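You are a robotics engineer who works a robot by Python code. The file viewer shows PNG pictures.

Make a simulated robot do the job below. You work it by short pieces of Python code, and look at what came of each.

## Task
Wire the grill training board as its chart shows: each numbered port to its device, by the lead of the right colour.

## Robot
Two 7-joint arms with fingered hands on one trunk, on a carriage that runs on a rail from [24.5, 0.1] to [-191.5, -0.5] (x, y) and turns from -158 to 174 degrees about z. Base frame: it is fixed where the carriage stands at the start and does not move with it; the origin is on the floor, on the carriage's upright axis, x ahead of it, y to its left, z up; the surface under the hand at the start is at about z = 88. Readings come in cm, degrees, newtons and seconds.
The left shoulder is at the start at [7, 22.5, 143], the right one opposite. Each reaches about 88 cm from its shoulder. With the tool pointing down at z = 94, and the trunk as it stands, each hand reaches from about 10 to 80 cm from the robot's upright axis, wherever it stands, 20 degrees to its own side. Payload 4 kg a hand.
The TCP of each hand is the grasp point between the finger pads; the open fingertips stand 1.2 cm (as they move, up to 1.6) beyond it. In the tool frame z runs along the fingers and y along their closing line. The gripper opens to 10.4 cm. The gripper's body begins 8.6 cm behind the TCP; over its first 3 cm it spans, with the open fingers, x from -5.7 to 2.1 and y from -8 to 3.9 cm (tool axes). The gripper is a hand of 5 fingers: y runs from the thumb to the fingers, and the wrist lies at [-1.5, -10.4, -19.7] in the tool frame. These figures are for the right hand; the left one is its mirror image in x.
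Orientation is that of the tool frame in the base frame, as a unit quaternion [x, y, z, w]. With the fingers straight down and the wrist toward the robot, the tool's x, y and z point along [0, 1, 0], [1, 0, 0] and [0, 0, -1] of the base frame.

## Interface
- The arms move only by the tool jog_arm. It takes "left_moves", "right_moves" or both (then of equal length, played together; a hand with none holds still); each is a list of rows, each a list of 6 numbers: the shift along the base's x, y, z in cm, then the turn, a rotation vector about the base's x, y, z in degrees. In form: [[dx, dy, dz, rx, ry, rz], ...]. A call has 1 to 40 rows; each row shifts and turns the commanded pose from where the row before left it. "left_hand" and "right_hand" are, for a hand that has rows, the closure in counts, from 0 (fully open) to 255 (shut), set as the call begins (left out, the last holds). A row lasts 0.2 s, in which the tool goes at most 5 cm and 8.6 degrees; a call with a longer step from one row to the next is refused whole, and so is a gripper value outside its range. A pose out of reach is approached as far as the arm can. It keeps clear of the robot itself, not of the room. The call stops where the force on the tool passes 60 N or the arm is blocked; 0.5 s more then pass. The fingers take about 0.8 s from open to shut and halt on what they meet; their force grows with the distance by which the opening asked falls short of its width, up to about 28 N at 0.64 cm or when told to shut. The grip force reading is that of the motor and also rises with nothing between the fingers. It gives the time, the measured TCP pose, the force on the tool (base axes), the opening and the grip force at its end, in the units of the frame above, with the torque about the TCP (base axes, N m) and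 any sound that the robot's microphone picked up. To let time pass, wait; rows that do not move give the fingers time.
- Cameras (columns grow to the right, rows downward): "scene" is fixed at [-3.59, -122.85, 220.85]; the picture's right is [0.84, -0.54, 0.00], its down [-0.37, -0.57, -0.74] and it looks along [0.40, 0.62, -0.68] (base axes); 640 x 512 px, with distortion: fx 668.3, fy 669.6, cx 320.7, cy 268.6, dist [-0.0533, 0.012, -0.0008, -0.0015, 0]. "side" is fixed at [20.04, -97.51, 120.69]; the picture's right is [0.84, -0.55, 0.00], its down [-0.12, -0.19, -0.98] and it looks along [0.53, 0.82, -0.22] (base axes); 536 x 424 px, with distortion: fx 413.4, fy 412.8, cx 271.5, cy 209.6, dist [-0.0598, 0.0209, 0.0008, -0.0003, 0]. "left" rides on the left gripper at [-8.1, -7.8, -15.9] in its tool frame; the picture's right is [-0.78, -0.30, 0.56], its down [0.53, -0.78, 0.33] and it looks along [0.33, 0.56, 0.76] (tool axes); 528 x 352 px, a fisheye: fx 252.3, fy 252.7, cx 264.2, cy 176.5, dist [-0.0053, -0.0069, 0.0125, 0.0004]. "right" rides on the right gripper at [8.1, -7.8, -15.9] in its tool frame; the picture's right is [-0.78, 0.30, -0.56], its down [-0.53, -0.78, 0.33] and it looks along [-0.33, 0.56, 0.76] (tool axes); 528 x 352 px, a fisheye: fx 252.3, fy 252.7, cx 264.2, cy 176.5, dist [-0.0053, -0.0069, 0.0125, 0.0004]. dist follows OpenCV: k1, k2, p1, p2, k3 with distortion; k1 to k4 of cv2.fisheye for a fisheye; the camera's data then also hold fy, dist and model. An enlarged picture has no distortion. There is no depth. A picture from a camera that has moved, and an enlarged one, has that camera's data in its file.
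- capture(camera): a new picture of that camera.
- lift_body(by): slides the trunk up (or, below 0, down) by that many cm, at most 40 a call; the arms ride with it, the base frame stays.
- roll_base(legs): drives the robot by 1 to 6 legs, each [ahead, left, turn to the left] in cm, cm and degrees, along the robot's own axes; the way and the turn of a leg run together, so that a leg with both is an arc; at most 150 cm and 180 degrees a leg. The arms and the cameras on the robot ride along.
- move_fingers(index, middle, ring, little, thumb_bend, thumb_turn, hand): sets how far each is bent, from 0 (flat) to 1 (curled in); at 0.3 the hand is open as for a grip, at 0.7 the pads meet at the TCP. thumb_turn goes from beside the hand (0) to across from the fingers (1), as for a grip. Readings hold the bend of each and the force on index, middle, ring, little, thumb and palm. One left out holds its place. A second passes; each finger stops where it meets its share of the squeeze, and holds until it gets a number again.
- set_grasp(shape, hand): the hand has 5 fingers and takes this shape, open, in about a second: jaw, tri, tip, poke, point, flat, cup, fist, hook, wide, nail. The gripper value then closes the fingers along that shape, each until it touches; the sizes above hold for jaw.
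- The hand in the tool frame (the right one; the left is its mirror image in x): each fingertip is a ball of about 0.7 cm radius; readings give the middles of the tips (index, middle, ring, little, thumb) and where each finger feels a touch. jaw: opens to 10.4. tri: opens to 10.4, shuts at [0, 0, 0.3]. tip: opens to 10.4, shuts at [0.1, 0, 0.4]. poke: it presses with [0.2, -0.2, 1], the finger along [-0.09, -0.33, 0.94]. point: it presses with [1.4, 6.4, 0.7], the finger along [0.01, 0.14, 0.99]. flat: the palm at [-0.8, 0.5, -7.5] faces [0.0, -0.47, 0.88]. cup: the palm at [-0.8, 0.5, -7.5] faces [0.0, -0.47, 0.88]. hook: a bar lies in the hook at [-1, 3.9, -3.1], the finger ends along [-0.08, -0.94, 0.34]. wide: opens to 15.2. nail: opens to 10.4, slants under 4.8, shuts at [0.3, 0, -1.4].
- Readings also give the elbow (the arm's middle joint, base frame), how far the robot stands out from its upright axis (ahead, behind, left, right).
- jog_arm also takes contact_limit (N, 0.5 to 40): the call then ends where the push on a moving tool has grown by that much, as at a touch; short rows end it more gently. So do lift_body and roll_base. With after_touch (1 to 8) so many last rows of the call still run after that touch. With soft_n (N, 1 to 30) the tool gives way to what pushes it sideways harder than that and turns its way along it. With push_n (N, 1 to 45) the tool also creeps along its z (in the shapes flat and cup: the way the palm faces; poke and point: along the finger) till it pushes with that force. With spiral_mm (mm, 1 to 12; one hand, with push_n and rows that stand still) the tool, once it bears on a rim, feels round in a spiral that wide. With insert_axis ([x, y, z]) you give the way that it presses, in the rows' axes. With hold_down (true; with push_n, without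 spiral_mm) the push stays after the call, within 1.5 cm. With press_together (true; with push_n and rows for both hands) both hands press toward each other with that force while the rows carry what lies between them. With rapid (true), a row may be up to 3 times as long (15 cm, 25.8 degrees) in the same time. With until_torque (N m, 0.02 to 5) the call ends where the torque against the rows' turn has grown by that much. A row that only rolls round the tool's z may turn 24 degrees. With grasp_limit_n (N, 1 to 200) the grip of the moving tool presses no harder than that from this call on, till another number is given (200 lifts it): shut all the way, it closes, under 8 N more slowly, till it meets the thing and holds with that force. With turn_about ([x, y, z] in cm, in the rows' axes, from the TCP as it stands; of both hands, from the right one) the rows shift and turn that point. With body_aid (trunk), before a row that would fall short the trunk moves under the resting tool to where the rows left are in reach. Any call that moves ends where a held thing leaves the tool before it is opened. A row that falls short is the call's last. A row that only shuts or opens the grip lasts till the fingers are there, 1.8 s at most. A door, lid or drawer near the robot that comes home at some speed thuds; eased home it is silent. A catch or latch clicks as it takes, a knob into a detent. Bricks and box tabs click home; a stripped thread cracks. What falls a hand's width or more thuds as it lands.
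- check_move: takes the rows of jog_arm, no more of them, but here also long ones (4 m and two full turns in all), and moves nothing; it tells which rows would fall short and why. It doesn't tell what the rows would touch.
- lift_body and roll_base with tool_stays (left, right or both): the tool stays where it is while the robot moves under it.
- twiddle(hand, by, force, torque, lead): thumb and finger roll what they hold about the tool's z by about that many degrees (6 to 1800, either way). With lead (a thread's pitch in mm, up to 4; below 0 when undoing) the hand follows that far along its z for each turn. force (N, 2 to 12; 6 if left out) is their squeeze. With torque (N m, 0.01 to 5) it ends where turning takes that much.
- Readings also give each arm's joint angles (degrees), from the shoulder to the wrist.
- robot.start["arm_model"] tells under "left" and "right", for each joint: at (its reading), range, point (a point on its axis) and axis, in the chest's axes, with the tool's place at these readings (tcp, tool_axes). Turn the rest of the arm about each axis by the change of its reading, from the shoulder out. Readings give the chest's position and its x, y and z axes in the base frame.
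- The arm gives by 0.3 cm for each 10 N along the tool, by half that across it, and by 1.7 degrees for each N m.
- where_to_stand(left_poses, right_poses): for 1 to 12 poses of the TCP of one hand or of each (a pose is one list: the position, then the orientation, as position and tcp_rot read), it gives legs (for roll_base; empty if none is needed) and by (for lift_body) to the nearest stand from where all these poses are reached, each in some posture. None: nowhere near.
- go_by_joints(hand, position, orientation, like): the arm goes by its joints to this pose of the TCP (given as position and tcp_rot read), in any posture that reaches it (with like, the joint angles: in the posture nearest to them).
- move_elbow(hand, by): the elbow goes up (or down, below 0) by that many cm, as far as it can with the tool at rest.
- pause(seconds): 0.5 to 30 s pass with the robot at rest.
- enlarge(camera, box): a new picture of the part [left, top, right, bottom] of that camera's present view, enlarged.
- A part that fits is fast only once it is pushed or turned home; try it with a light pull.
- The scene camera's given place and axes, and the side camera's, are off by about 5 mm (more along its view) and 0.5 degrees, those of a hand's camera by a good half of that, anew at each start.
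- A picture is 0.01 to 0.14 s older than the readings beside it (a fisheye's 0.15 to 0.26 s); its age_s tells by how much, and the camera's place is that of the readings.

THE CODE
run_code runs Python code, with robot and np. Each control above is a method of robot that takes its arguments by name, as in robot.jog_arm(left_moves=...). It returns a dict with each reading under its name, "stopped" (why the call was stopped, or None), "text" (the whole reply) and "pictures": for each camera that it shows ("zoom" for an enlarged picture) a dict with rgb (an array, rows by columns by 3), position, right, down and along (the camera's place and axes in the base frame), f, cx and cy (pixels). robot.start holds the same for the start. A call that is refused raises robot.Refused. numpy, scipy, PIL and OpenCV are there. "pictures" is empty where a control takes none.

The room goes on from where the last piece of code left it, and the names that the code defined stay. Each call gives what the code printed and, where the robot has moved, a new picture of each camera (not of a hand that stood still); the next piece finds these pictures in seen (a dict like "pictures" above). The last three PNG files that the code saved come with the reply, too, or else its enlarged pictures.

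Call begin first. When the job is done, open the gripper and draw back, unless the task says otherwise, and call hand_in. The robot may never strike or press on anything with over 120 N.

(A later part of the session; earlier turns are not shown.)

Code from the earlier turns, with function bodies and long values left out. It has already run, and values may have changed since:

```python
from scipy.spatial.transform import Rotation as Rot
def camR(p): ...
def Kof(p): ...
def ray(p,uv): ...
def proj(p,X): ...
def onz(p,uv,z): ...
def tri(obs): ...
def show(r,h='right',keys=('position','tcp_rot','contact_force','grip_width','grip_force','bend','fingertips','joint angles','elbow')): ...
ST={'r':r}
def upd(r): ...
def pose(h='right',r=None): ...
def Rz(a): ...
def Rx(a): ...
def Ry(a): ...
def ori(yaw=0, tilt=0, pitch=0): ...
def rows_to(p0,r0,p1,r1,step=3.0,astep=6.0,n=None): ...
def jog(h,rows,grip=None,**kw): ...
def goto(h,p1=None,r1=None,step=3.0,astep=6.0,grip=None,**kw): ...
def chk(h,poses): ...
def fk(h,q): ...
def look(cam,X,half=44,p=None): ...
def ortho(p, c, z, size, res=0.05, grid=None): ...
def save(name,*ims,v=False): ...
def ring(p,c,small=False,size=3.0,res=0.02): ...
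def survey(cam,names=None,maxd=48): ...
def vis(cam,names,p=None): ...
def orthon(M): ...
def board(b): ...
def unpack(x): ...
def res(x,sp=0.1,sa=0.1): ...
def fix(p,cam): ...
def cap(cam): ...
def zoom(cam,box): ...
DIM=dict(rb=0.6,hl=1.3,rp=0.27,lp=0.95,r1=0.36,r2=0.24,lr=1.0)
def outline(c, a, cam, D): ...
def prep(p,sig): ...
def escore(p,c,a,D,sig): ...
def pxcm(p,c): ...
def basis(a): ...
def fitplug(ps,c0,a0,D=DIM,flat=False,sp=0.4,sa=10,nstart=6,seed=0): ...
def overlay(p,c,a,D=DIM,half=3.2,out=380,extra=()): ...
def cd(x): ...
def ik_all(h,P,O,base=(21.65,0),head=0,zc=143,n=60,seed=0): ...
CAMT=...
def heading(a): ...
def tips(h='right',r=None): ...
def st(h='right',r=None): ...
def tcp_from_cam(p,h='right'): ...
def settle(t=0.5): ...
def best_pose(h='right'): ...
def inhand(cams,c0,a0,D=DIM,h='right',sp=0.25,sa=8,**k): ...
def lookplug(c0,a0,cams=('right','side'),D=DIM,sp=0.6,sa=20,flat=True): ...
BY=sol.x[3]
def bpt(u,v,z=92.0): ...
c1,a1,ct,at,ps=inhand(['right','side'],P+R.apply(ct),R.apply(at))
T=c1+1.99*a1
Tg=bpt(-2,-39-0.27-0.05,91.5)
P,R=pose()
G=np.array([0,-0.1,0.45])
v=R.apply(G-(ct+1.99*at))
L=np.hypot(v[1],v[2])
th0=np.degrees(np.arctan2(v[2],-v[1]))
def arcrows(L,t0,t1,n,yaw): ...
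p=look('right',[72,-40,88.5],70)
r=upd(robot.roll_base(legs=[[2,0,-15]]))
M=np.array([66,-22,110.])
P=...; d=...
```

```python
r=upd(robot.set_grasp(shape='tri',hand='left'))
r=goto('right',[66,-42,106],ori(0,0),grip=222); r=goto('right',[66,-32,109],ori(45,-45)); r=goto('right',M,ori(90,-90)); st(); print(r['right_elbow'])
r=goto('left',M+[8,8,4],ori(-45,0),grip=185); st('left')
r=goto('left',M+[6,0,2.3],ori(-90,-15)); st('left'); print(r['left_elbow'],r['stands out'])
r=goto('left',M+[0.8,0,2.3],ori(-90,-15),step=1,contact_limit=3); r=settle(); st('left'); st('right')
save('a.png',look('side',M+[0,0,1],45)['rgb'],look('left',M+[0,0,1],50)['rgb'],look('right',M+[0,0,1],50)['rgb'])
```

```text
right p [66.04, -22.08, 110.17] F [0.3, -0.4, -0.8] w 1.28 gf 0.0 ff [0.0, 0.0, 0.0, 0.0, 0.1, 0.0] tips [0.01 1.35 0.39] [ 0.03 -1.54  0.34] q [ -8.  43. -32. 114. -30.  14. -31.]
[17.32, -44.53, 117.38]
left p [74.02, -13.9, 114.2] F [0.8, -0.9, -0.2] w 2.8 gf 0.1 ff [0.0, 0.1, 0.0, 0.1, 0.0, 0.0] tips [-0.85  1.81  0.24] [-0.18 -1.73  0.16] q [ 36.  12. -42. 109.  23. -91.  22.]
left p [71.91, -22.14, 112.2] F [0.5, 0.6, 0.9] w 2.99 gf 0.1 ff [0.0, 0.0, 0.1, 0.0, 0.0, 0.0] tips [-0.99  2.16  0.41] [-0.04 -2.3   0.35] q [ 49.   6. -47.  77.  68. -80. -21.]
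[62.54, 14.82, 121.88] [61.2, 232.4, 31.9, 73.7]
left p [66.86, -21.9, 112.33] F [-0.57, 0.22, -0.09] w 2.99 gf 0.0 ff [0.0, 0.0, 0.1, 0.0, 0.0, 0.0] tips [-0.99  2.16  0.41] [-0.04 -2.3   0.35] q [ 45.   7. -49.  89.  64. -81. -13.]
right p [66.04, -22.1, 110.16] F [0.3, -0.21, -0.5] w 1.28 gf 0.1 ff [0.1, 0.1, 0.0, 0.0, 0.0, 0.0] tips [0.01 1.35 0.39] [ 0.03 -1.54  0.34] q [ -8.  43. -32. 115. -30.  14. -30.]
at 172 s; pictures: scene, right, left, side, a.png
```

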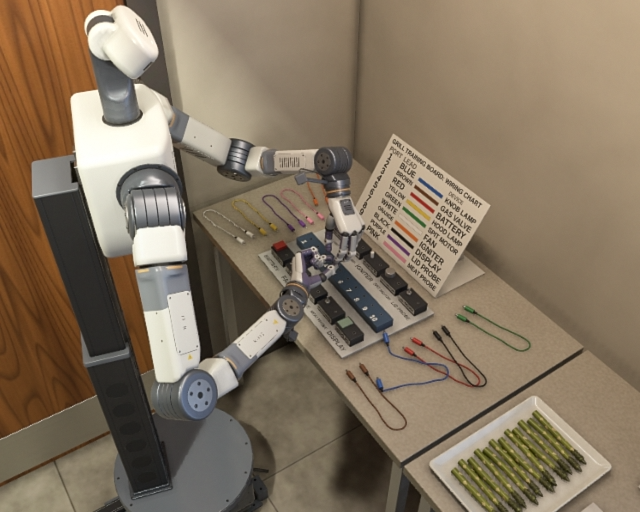

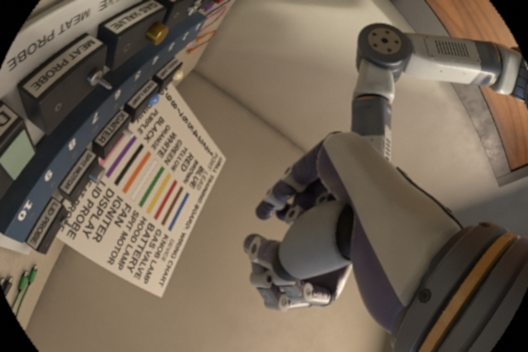

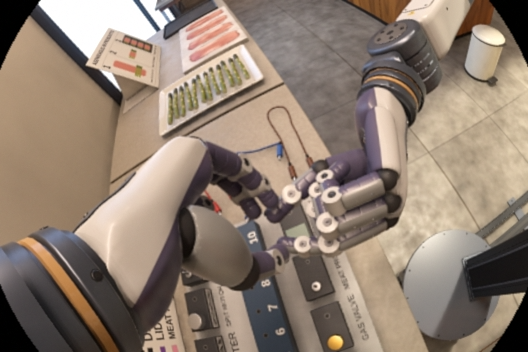

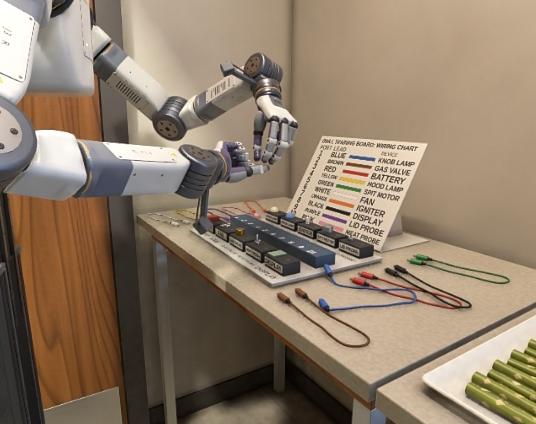

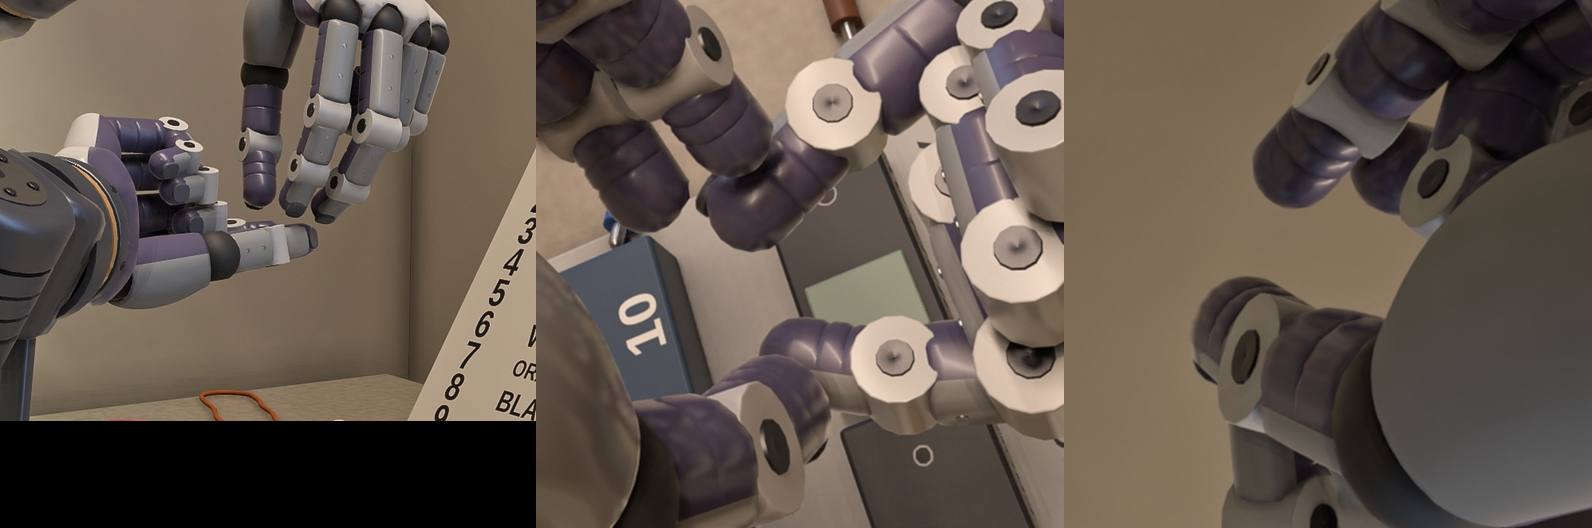

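```python
r=goto('left',M+[8,3,4],ori(-90,-5))
r=goto('right',[66,-32,109],ori(45,-45),grip=196); r=goto('right',[73,-37,96],ori(-25,0)); r=settle()
c,a,ps=lookplug([74.2,-35.4,89.3],[0.42,0.85,0.33],('right','side'),sp=0.4,sa=10,flat=False)
save('a.png',*[overlay(p,c,a,half=3.5,out=450) for p in ps])
```

```text
plug [ 74.119 -35.673  89.559] [0.345 0.892 0.291] heading 68.8 score 0.51
at 180 s; pictures: scene, right, left, side, a.png
```

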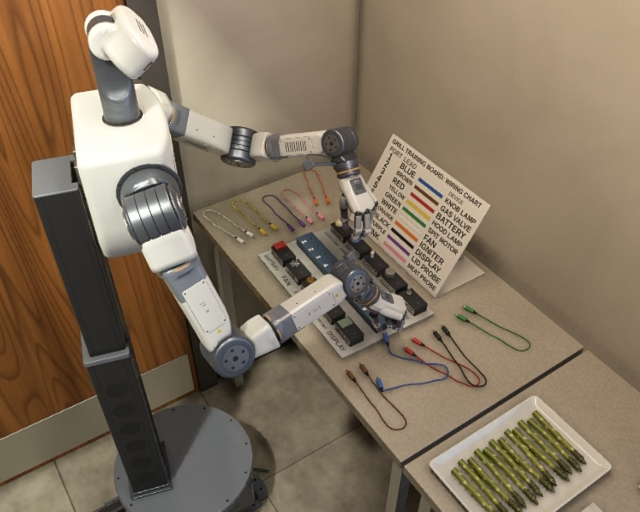

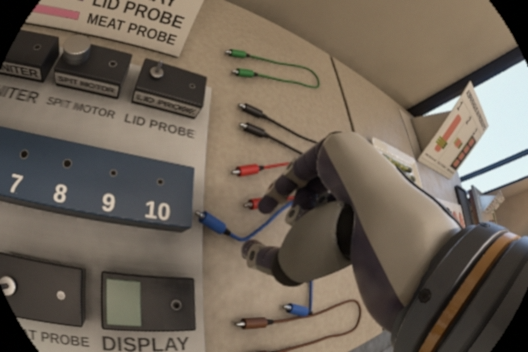

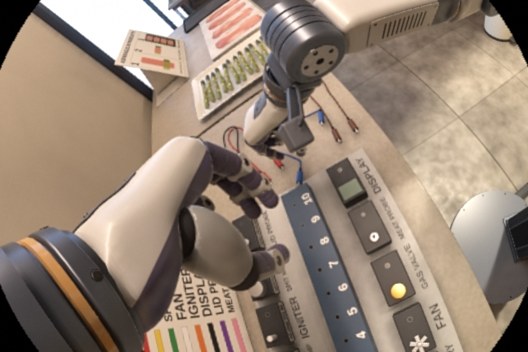

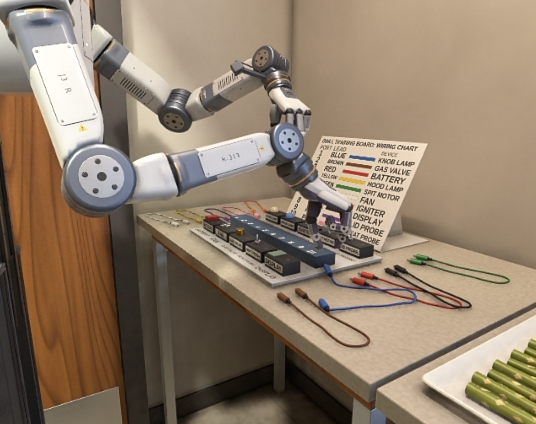

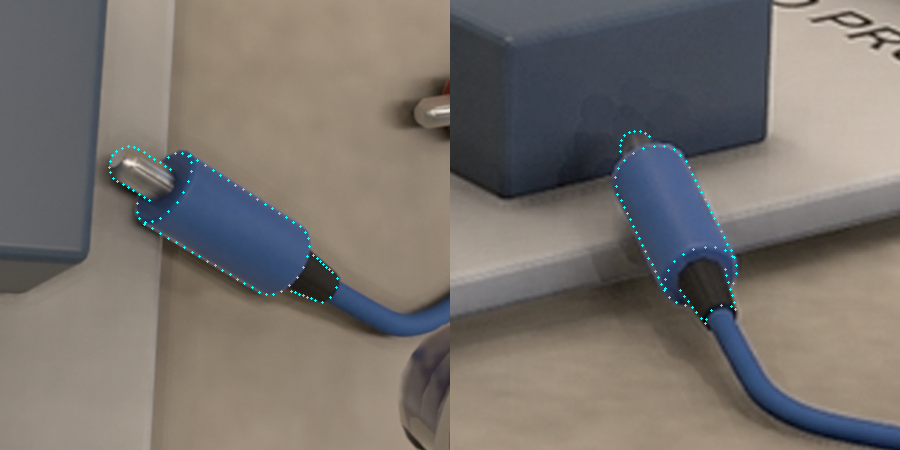

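```python
SG={'right':1,'left':-1}; OTHER={'right':'left','left':'right'}; DOWN=np.array([0,0,-1.])
def unit(v): v=np.array(v,float); return v/np.linalg.norm(v)
def frame(p,y):
    p=unit(p); y=unit(np.array(y,float)-np.dot(y,p)*p); return np.c_[p,y,np.cross(p,y)]
def mkR(pt,a,yw): return Rot.from_matrix(frame(a,yw)@frame(pt,[0,1,0]).T)
def ptool(h,ang): return np.array([SG[h]*np.sin(np.radians(ang)),0,np.cos(np.radians(ang))])
def pickori(h,a,ang):
    pt=ptool(h,ang); return mkR(pt,a,np.sign(pt[0])*np.cross(DOWN,a))
GP=np.array([0,-0.03,0.36]); HELD={}
def touch(h): return ST['r'].get(h+'_touch')
def pick(h,c,a,ang=100,s=0.8,D=DIM,grip=196,force=5,refit=True,lift=3.0):
    O=pickori(h,a,ang); g=c+s*a
    r=goto(h,g-O.apply(GP)+[0,0,2.4],O,step=2,grip=grip); r=settle()
    if refit:
        z=look(h,c,44); c,a2,sc=fitplug([z],c,a,D,flat=True,sp=0.15,sa=4,nstart=3); print('refit',c,round(heading(a2),1),round(sc,2)); a=a2; g=c+s*a
    P,R=best_pose(h); d=g-(P+R.apply(GP))
    r=jog(h,[[d[0],d[1],d[2]+0.9,0,0,0]])
    r=jog(h,[[0,0,-0.15,0,0,0]]*6,contact_limit=3.5); st(h)
    r=jog(h,[[0]*6]*4,grip=255,grasp_limit_n=force); st(h); print(touch(h))
    if touch(h) is None: return False
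    r=jog(h,[[0,0,lift/4,0,0,0]]*4); r=settle(); st(h)
    HELD[h]=(GP+[0,0,0.2]-s*ptool(h,ang),ptool(h,ang),D); return touch(h) is not None
def measure(h,cams,sp=0.2,sa=6,out=400,half=3.2,**k):
    ct,at,D=HELD[h]; P,R=best_pose(h)
    c,a,ct,at,ps=inhand(cams,P+R.apply(ct),R.apply(at),D,h,sp,sa,**k); HELD[h]=(ct,at,D)
    return c,a,[overlay(p,c,a,D,half=half,out=out) for p in ps]
ok=pick('right',c,a,100)
if ok:
    c1,a1,t=measure('right',['right','side']); save('a.png',*t)
```

```text
refit [ 74.138 -35.71   89.559] 69.3 0.4
STOPPED: stopped in row 6 (right hand): the force on the tool changed by as much as was asked; the commanded pose now lies on the row's line, as far along as the tool got
right p [74.42, -35.1, 90.32] F [0.3, -0.3, 0.2] w 2.43 gf 0.1 ff [0.0, 0.0, 0.0, 0.0, 0.2, 0.0] tips [0.02 1.89 0.38] [ 0.   -1.99  0.32] q [ 12.  14. -16.  83.   9. -54.  25.]
right p [74.4, -35.09, 90.33] F [0.18, -0.02, 0.69] w 0.79 gf 3.2 ff [2.8, 0.0, 0.0, 0.0, 2.6, 0.0] tips [0.12 0.97 0.39] [-0.02 -1.46  0.28] q [ 12.  14. -16.  83.   9. -54.  25.]
[[0.09, 0.51, 0.58], None, None, None, [0.14, -0.73, 0.38]]
right p [74.43, -35.02, 93.31] F [-0.01, 0.11, -0.24] w 0.79 gf 2.9 ff [2.5, 0.1, 0.0, 0.0, 2.6, 0.0] tips [0.12 0.97 0.39] [-0.02 -1.46  0.28] q [ 12.  15. -15.  88.   9. -59.  25.]
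plug [ 73.875 -35.663  92.346] [0.309 0.918 0.249] score 0.32 [np.float64(0.31), np.float64(0.36)] in tool [-0.972 -0.224  0.911] [ 0.991 -0.046 -0.129] angle 97.4
at 188 s; pictures: scene, right, side, a.png
```

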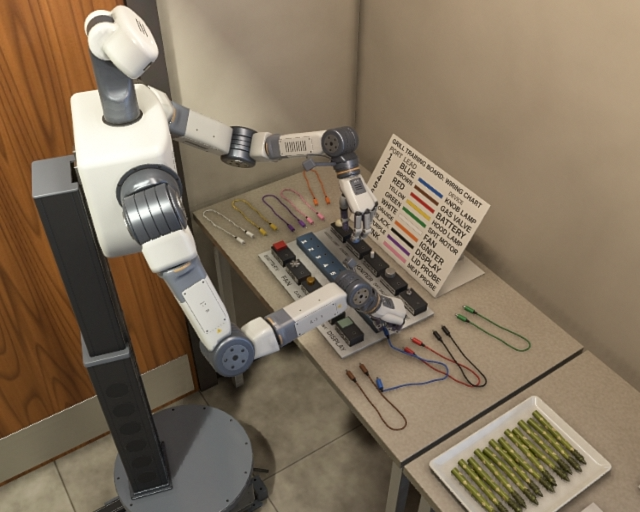

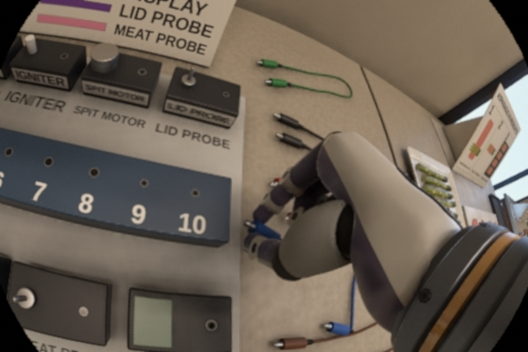

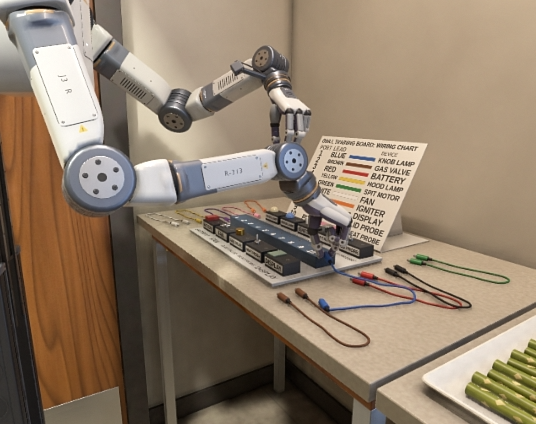

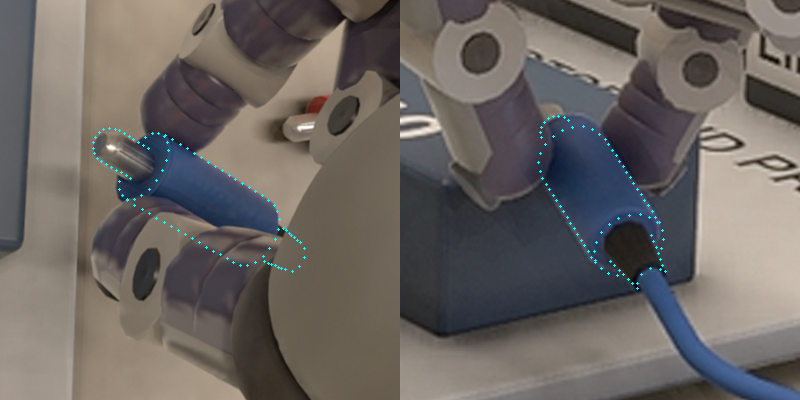

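```python
def path(h,poses,step=3.0,astep=6.0,grip=None,**kw):
    p0,r0=pose(h); rows=[]
    for p1,r1 in poses:
        p1=np.array(p1,float); rows+=rows_to(p0,r0,p1,r1,step,astep); p0,r0=p1,r1
    for i in range(0,len(rows),40):
        r=jog(h,rows[i:i+40],grip,**kw)
        if r['stopped']: break
    p,q=pose(h); e=np.linalg.norm(p-p0); ea=np.degrees((q*r0.inv()).magnitude())
    if e>0.5 or ea>1.5: print('path residual',p-p0,round(ea,1))
    return r
def slerp(r0,r1,t): return Rot.from_rotvec((r1*r0.inv()).as_rotvec()*t)*r0
ct,at,D=HELD['right']; OG=mkR(at,DOWN,[0,1,0]); M2=np.array([66,-22,111.]); PG=M2-OG.apply(ct)
P,R=pose()
r=path('right',[([72,-36,100],R),([67,-31,108],slerp(R,OG,0.6)),(PG,OG)]); r=settle(); st(); print(touch('right'))
c1,a1,t=measure('right',['right','left','side']); save('a.png',*t)
```

```text
right p [65.12, -21.64, 109.84] F [0.08, 0.01, -0.21] w 0.82 gf 2.6 ff [2.4, 0.1, 0.0, 0.0, 2.5, 0.0] tips [0.12 0.97 0.39] [-0.02 -1.46  0.28] q [-18.  24. -14. 110. -52.  33. -22.]
[[0.13, 0.44, 0.44], None, None, None, [-0.03, -0.8, 0.42]]
plug [ 66.172 -21.716 110.779] [-0.291 -0.063 -0.955] score 0.29 [np.float64(0.2), np.float64(0.52), np.float64(0.28)] in tool [-0.84  -0.028  1.28 ] [ 0.907 -0.103 -0.409] angle 114.3
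at 195 s; pictures: scene, right, side, a.png
```

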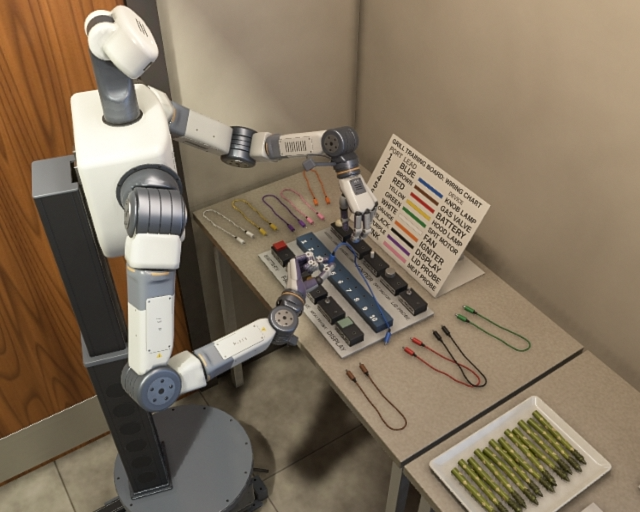

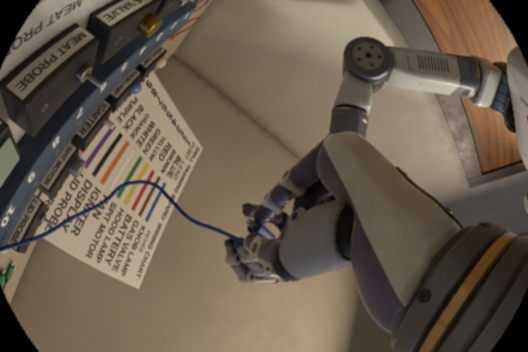

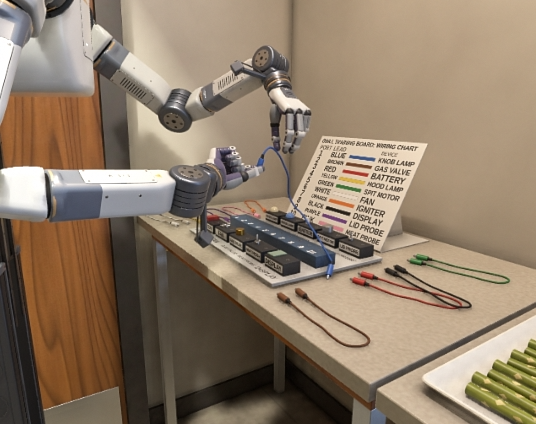

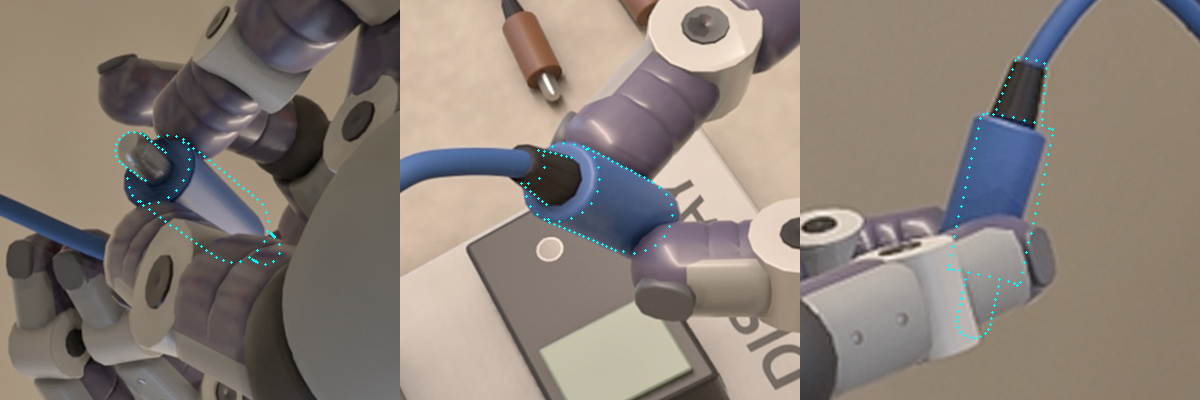

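```python
r=goto('left',[72,-12,117],ori(-20,10),grip=185)
ct,at,D=HELD['right']; pw=unit([-0.08,0.3,-0.95]); OG=mkR(at,pw,[0,1,0]); M2=np.array([68,-22,111.]); PG=M2-OG.apply(ct)
print('G camera',PG+OG.apply(CAMT['right']))
r=goto('right',PG,OG); 
OT=mkR(ptool('left',-5),pw,[1,0,0]); r=goto('left',M2-0.7*pw+OT.apply([6,0,-1.5]),OT); r=settle(); st(); st('left')
c1,a1,t=measure('right',['right','left','side']); save('a.png',*t)
```

```text
G camera [ 54.895 -23.022  95.105]
right p [67.26, -21.53, 109.94] F [-0.14, 0.0, -0.09] w 0.83 gf 3.3 ff [2.5, 0.0, 0.1, 0.0, 2.7, 0.0] tips [0.02 0.98 0.45] [-0.02 -1.46  0.28] q [-15.   9. -12.  94. -29.  51. -42.]
left p [68.26, -16.77, 114.44] F [-0.15, 0.16, -0.31] w 2.99 gf 0.0 ff [0.0, 0.0, 0.1, 0.1, 0.0, 0.1] tips [-0.99  2.16  0.41] [-0.04 -2.3   0.35] q [  70.    2.  -85.   97.   40. -115.   96.]
plug [ 67.672 -22.07  110.69 ] [-0.124  0.4   -0.908] score 0.40 [np.float64(0.32), np.float64(0.48), np.float64(0.41)] in tool [-0.722 -0.213  0.988] [ 0.889 -0.    -0.458] angle 117.3
at 202 s; pictures: scene, right, left, side, a.png
```

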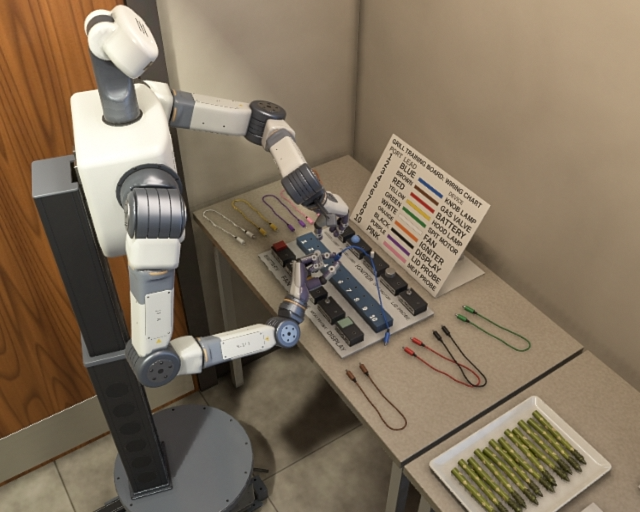

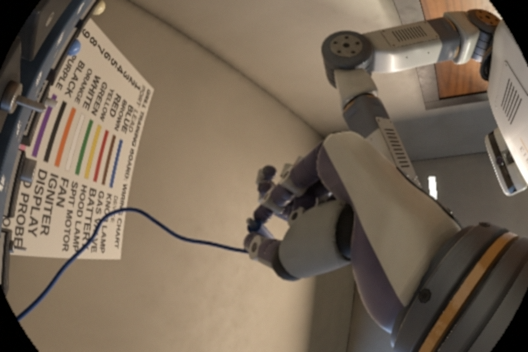

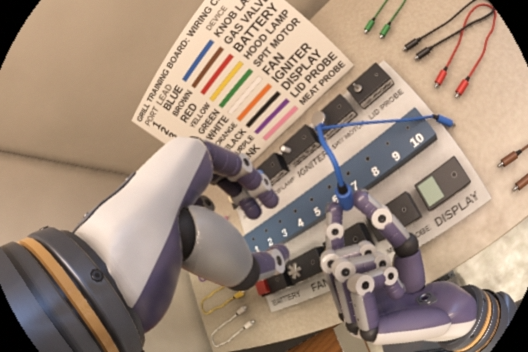

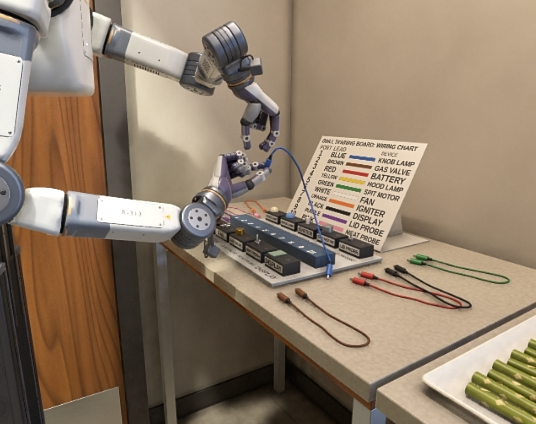

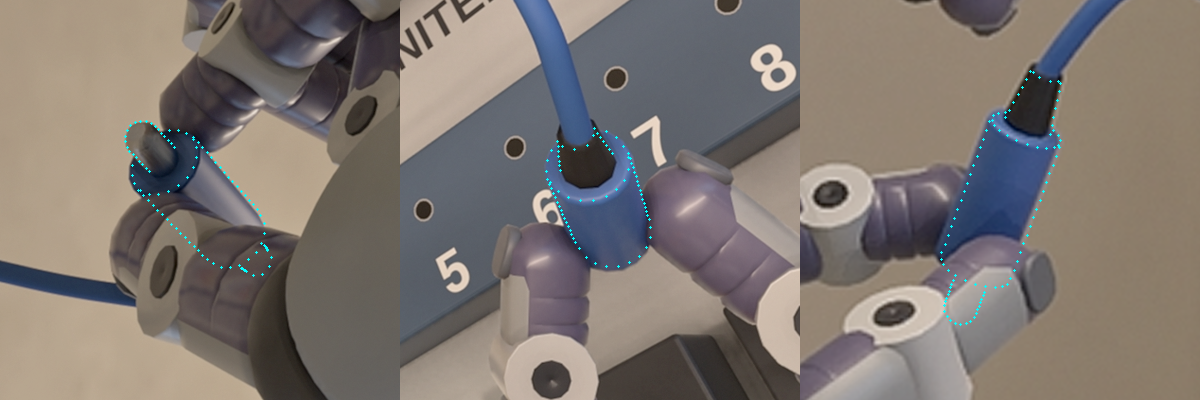

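```python
pw=unit([-0.15,0,-0.99]); OT=mkR(ptool('left',-5),pw,[0.707,-0.707,0])
r=goto('left',M2-0.7*pw+OT.apply([6,0,-2]),OT); st('left')
ct,at,D=HELD['right']; OG=mkR(at,pw,[0,1,0]); r=goto('right',M2-OG.apply(ct),OG); r=settle()
c1,a1,t=measure('right',['right','left','side'])
GT=np.array([0.0,0.1,0.36])
OT=mkR(ptool('left',-5),a1,[0.707,-0.707,0]); PT=c1-0.75*a1-OT.apply(GT)
r=goto('left',PT+OT.apply([3,0,-0.5]),OT,step=1.5); r=settle()
P,R=best_pose('left'); d=PT-P
r=jog('left',[list(d/4)+[0,0,0]]*4,contact_limit=3); r=settle(); st('left'); st('right')
c1,a1,t2=measure('right',['right','left','side']); save('a.png',np.hstack(t),np.hstack(t2),v=True)
P,R=best_pose('left'); print('in T',R.inv().apply(c1-P),R.inv().apply(a1))
```

```text
left p [72.67, -17.79, 112.45] F [-0.4, 0.4, 0.3] w 2.99 gf 0.1 ff [0.0, 0.1, 0.0, 0.1, 0.1, 0.0] tips [-0.99  2.16  0.41] [-0.04 -2.3   0.35] q [ 71.  24. -84. 100.  56. -62.  53.]
plug [ 68.035 -21.8   110.994] [-0.131 -0.036 -0.991] score 0.34 [np.float64(0.19), np.float64(0.54), np.float64(0.32)] in tool [-0.684 -0.135  1.189] [ 0.897 -0.035 -0.441] angle 116.2
left p [68.1, -21.57, 111.99] F [0.53, 0.35, 0.0] w 3.0 gf 0.1 ff [0.0, 0.0, 0.1, 0.1, 0.1, 0.1] tips [-0.88  2.11  0.39] [-0.04 -2.3   0.35] q [ 68.  18. -85. 103.  48. -64.  61.]
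right p [67.18, -21.65, 109.95] F [-0.25, -0.24, -0.51] w 0.87 gf 3.5 ff [2.8, 0.1, 0.0, 0.1, 3.2, 0.0] tips [0.02 0.98 0.45] [ 0.01 -1.32  0.24] q [-12.  22. -16. 100. -39.  42. -44.]
plug [ 67.854 -21.776 110.976] [ 0.015  0.067 -0.998] score 0.31 [np.float64(0.12), np.float64(0.44), np.float64(0.38)] in tool [-0.71  -0.14   1.002] [ 0.95   0.067 -0.304] angle 107.7
in T [-0.1   -0.015  1.062] [0.259 0.029 0.965]
at 221 s; pictures: scene, right, left, side, a.png
```

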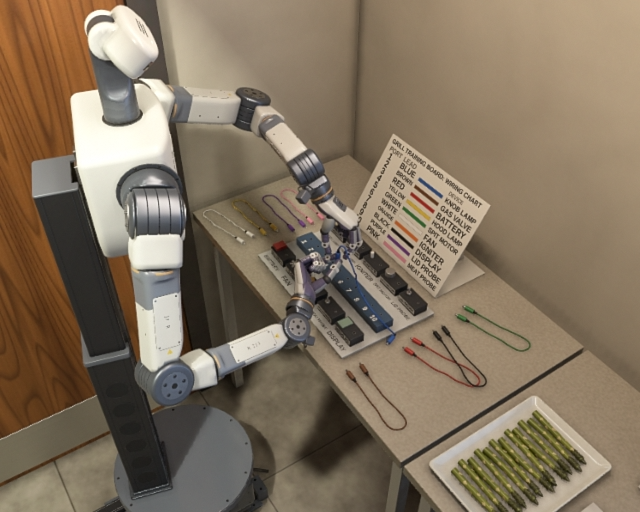

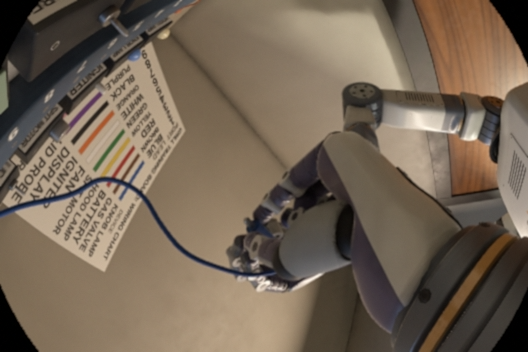

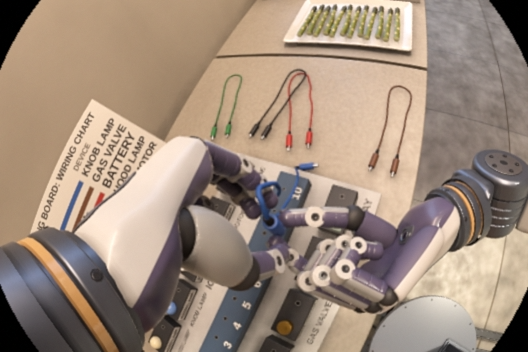

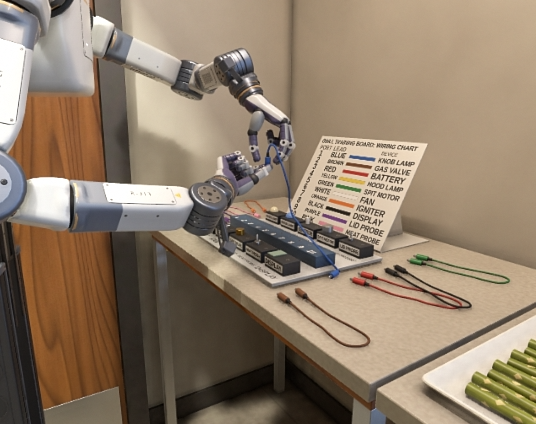

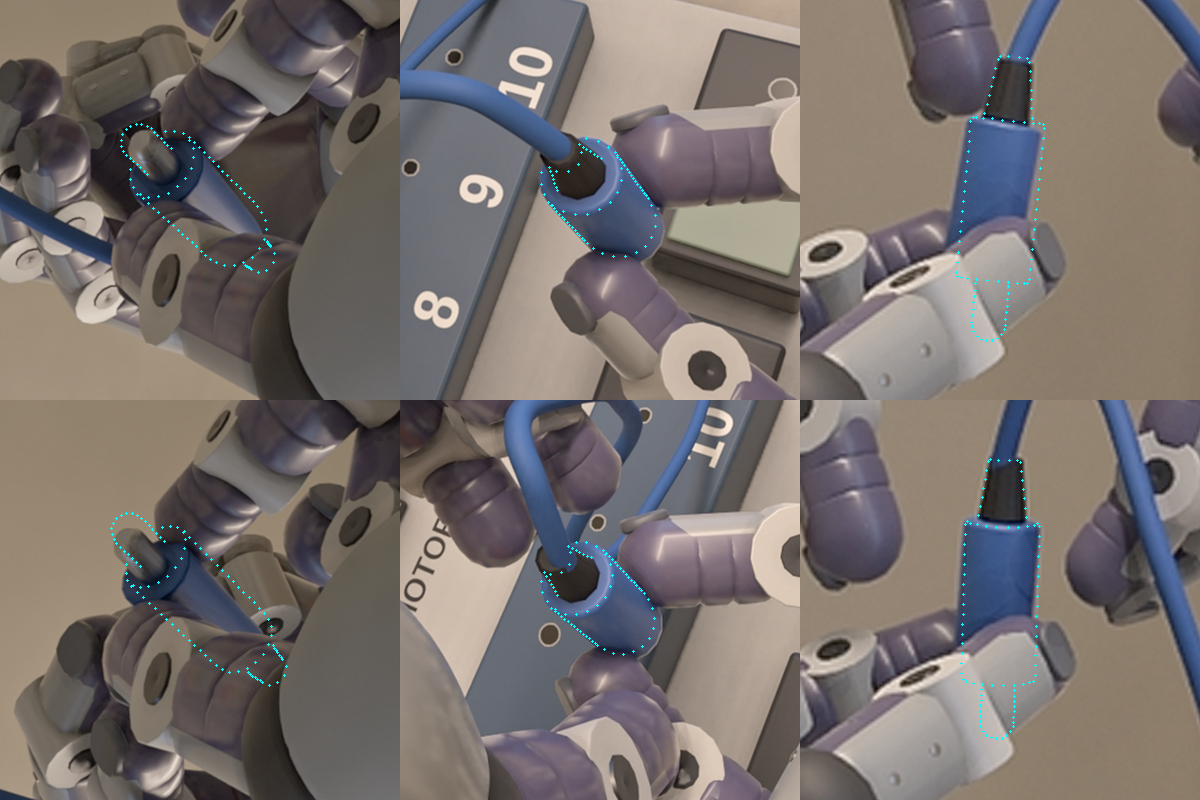

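```python
r=jog('left',[[0,0,-0.25,0,0,0]])
r=jog('left',[[0]*6]*5,grip=255,grasp_limit_n=6); st('left'); print(touch('left')); st('right')
if touch('left') is not None and touch('left')[4] is not None:
    r=jog('right',[[0]*6]*3,grip=190)
    P,R=pose('right'); b=R.apply([0.2,0,-1]); r=jog('right',[list(b*1.5)+[0,0,0]]*4); r=settle(); st('left'); print(touch('left'))
    HELD['left']=(np.array([0,0.1,0.95]),np.array([0.2,0,0.98]),DIM); HELD.pop('right')
    c1,a1,t=measure('left',['right','left','side'],sa=8); save('a.png',*t)
```

```text
left p [68.03, -21.5, 111.86] F [0.73, 0.04, 0.49] w 0.0 gf 3.0 ff [3.0, 0.1, 0.0, 0.0, 3.5, 0.0] tips [-0.92  1.23  0.53] [ 0.14 -0.89  0.3 ] q [ 69.  18. -86. 103.  48. -64.  62.]
[[-0.66, 0.79, 0.55], None, None, None, [-0.18, -0.45, 0.42]]
right p [67.18, -21.66, 109.93] F [-0.44, -0.14, -0.81] w 0.68 gf 3.5 ff [1.9, 0.0, 0.0, 0.0, 3.2, 0.0] tips [0.07 0.93 0.41] [ 0.23 -1.28  0.25] q [-12.  22. -16. 100. -39.  42. -44.]
left p [68.02, -21.49, 111.84] F [0.09, 0.13, 0.0] w 0.0 gf 2.8 ff [3.2, 0.0, 0.1, 0.1, 3.8, 0.0] tips [-1.05  1.15  0.39] [ 0.14 -0.89  0.3 ] q [ 69.  18. -86. 103.  48. -64.  62.]
[[-0.76, 0.66, 0.57], None, None, None, [-0.21, -0.4, 0.38]]
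plug [ 67.744 -22.046 110.817] [ 0.267 -0.023 -0.964] score 0.28 [np.float64(0.21), np.float64(0.41), np.float64(0.29)] in tool [-0.356  0.133  1.032] [0.367 0.268 0.891] angle 22.4
at 231 s; pictures: scene, right, left, side, a.png
```

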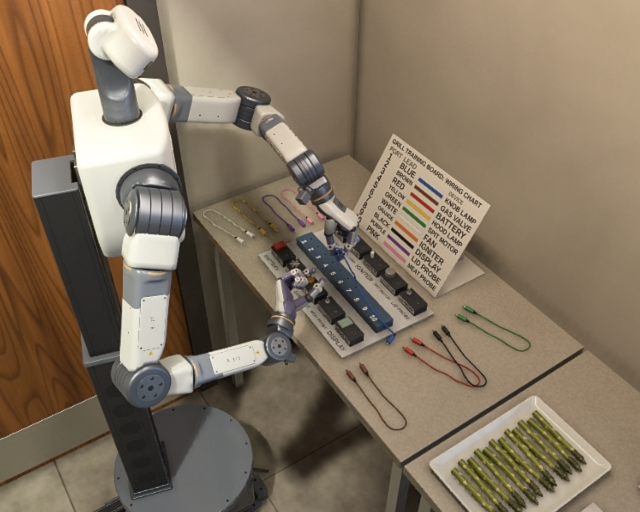

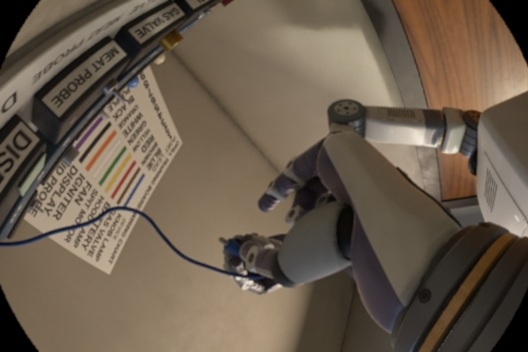

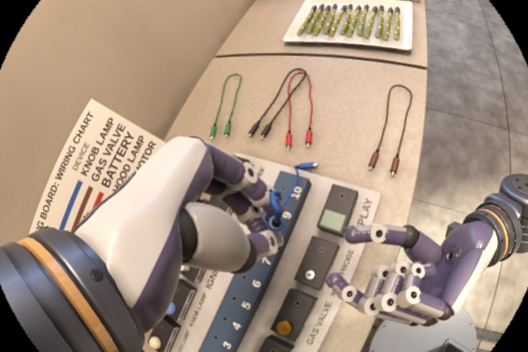

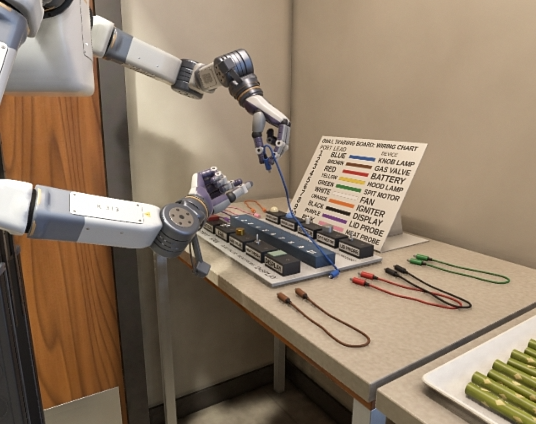

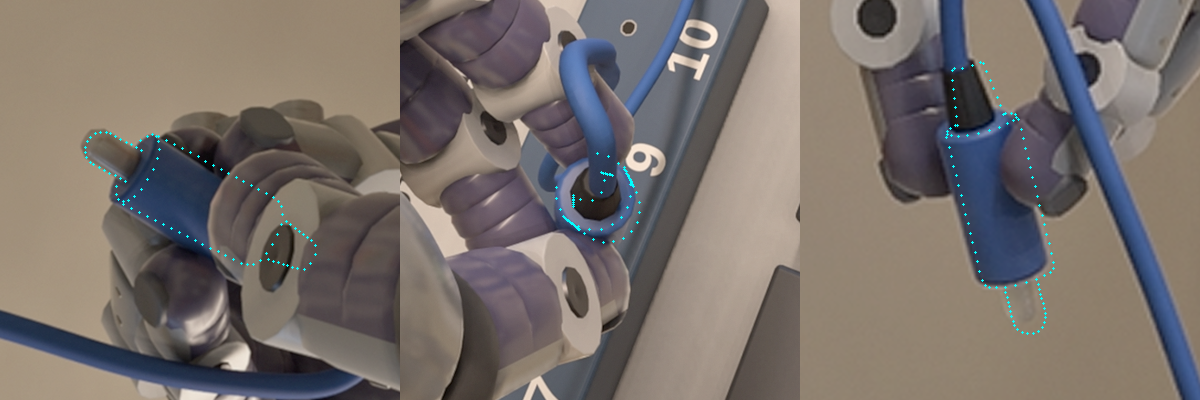

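```python
P,R=pose('right')
r=path('right',[([60,-34,110],ori(70,-80)),([62,-48,104],ori(20,0)),([68,-50,102],ori(0,28))],grip=180)
print(chk('left',[([70,-30,116],ori(-55,10)),([70,-32,127],ori(-60,20))])['text'])
r=path('left',[([70,-30,116],ori(-55,10)),([70,-32,127],ori(-60,20))],step=1.2,astep=4); st('left'); r=settle(2)
ims=[]
for i in range(3): ims.append(zoom('side',[270,130,390,290])['rgb'])
save('a.png',*ims)
```

```text
every row is in reach
left fingertips at the last pose, as now bent (base frame): [[69.7, -33.4, 126.1], [70.8, -31.8, 127.0], [69.7, -31.4, 133.6], [70.5, -30.9, 134.5], [69.6, -31.2, 126.7]]
left p [69.79, -32.01, 126.91] F [-0.3, -0.8, -0.2] w 0.0 gf 2.9 ff [3.2, 0.1, 0.0, 0.0, 3.7, 0.0] tips [-1.05  1.15  0.39] [ 0.14 -0.89  0.3 ] q [ 90.  -7. -87.  84.  51. -80.  42.]
at 243 s; pictures: scene, right, left, side, a.png
```

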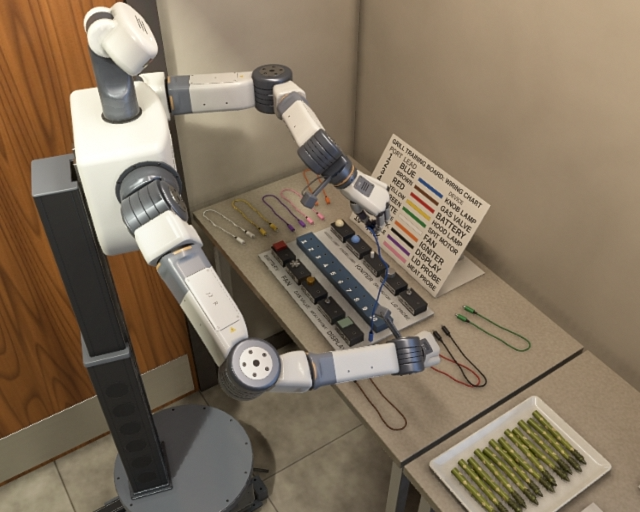

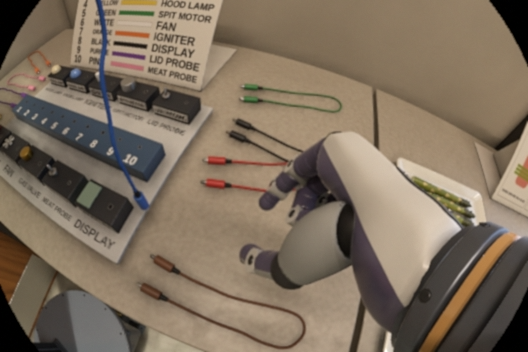

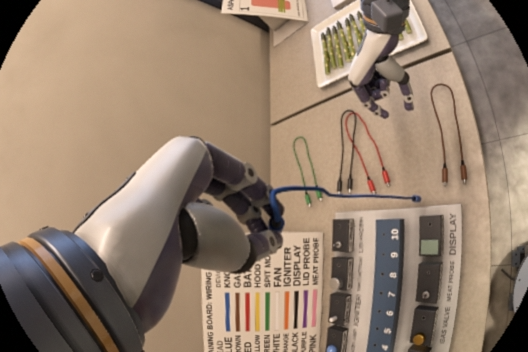

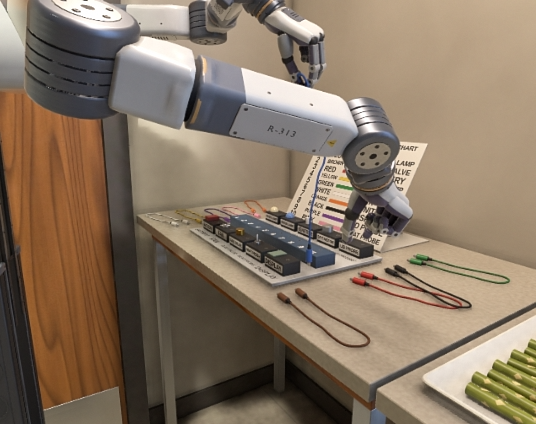

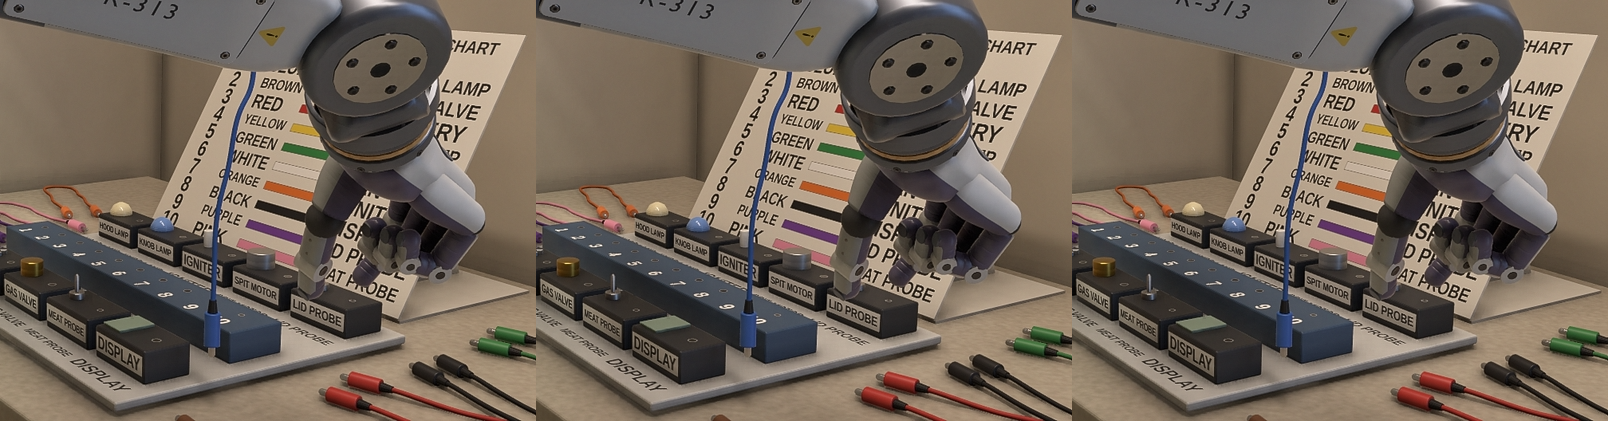

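```python
X,e=tri([(fix(seen['right'],'right'),(142,203)),(fix(seen['side'],'side'),(309,255))]); print(X,e)
r=jog('left',[[0,0,0.5,0,0,0]]*7); r=settle(1.5)
c,a,ps=lookplug(X+[0,0,3.5],DOWN,('right','side'),sp=0.5,sa=8,flat=False)
OT=mkR(ptool('right',-30),a,[1,0,0]); PT=c-0.4*a-OT.apply(GP)
r=goto('right',PT+[0,-4,0],OT,step=2); r=settle()
c,a,ps2=lookplug(c,a,('right','side'),sp=0.2,sa=4,flat=False)
save('a.png',*[overlay(p,c,a,half=4,out=400) for p in ps+ps2])
```

```text
[ 68.363 -36.505  94.221] [0.06, 0.06]
plug [ 68.706 -35.954  97.416] [-0.028 -0.005 -1.   ] heading -169.9 score 0.42
plug [ 68.618 -36.02   97.454] [-0.028 -0.003 -1.   ] heading -174.6 score 0.47
at 249 s; pictures: scene, right, left, side, a.png
```

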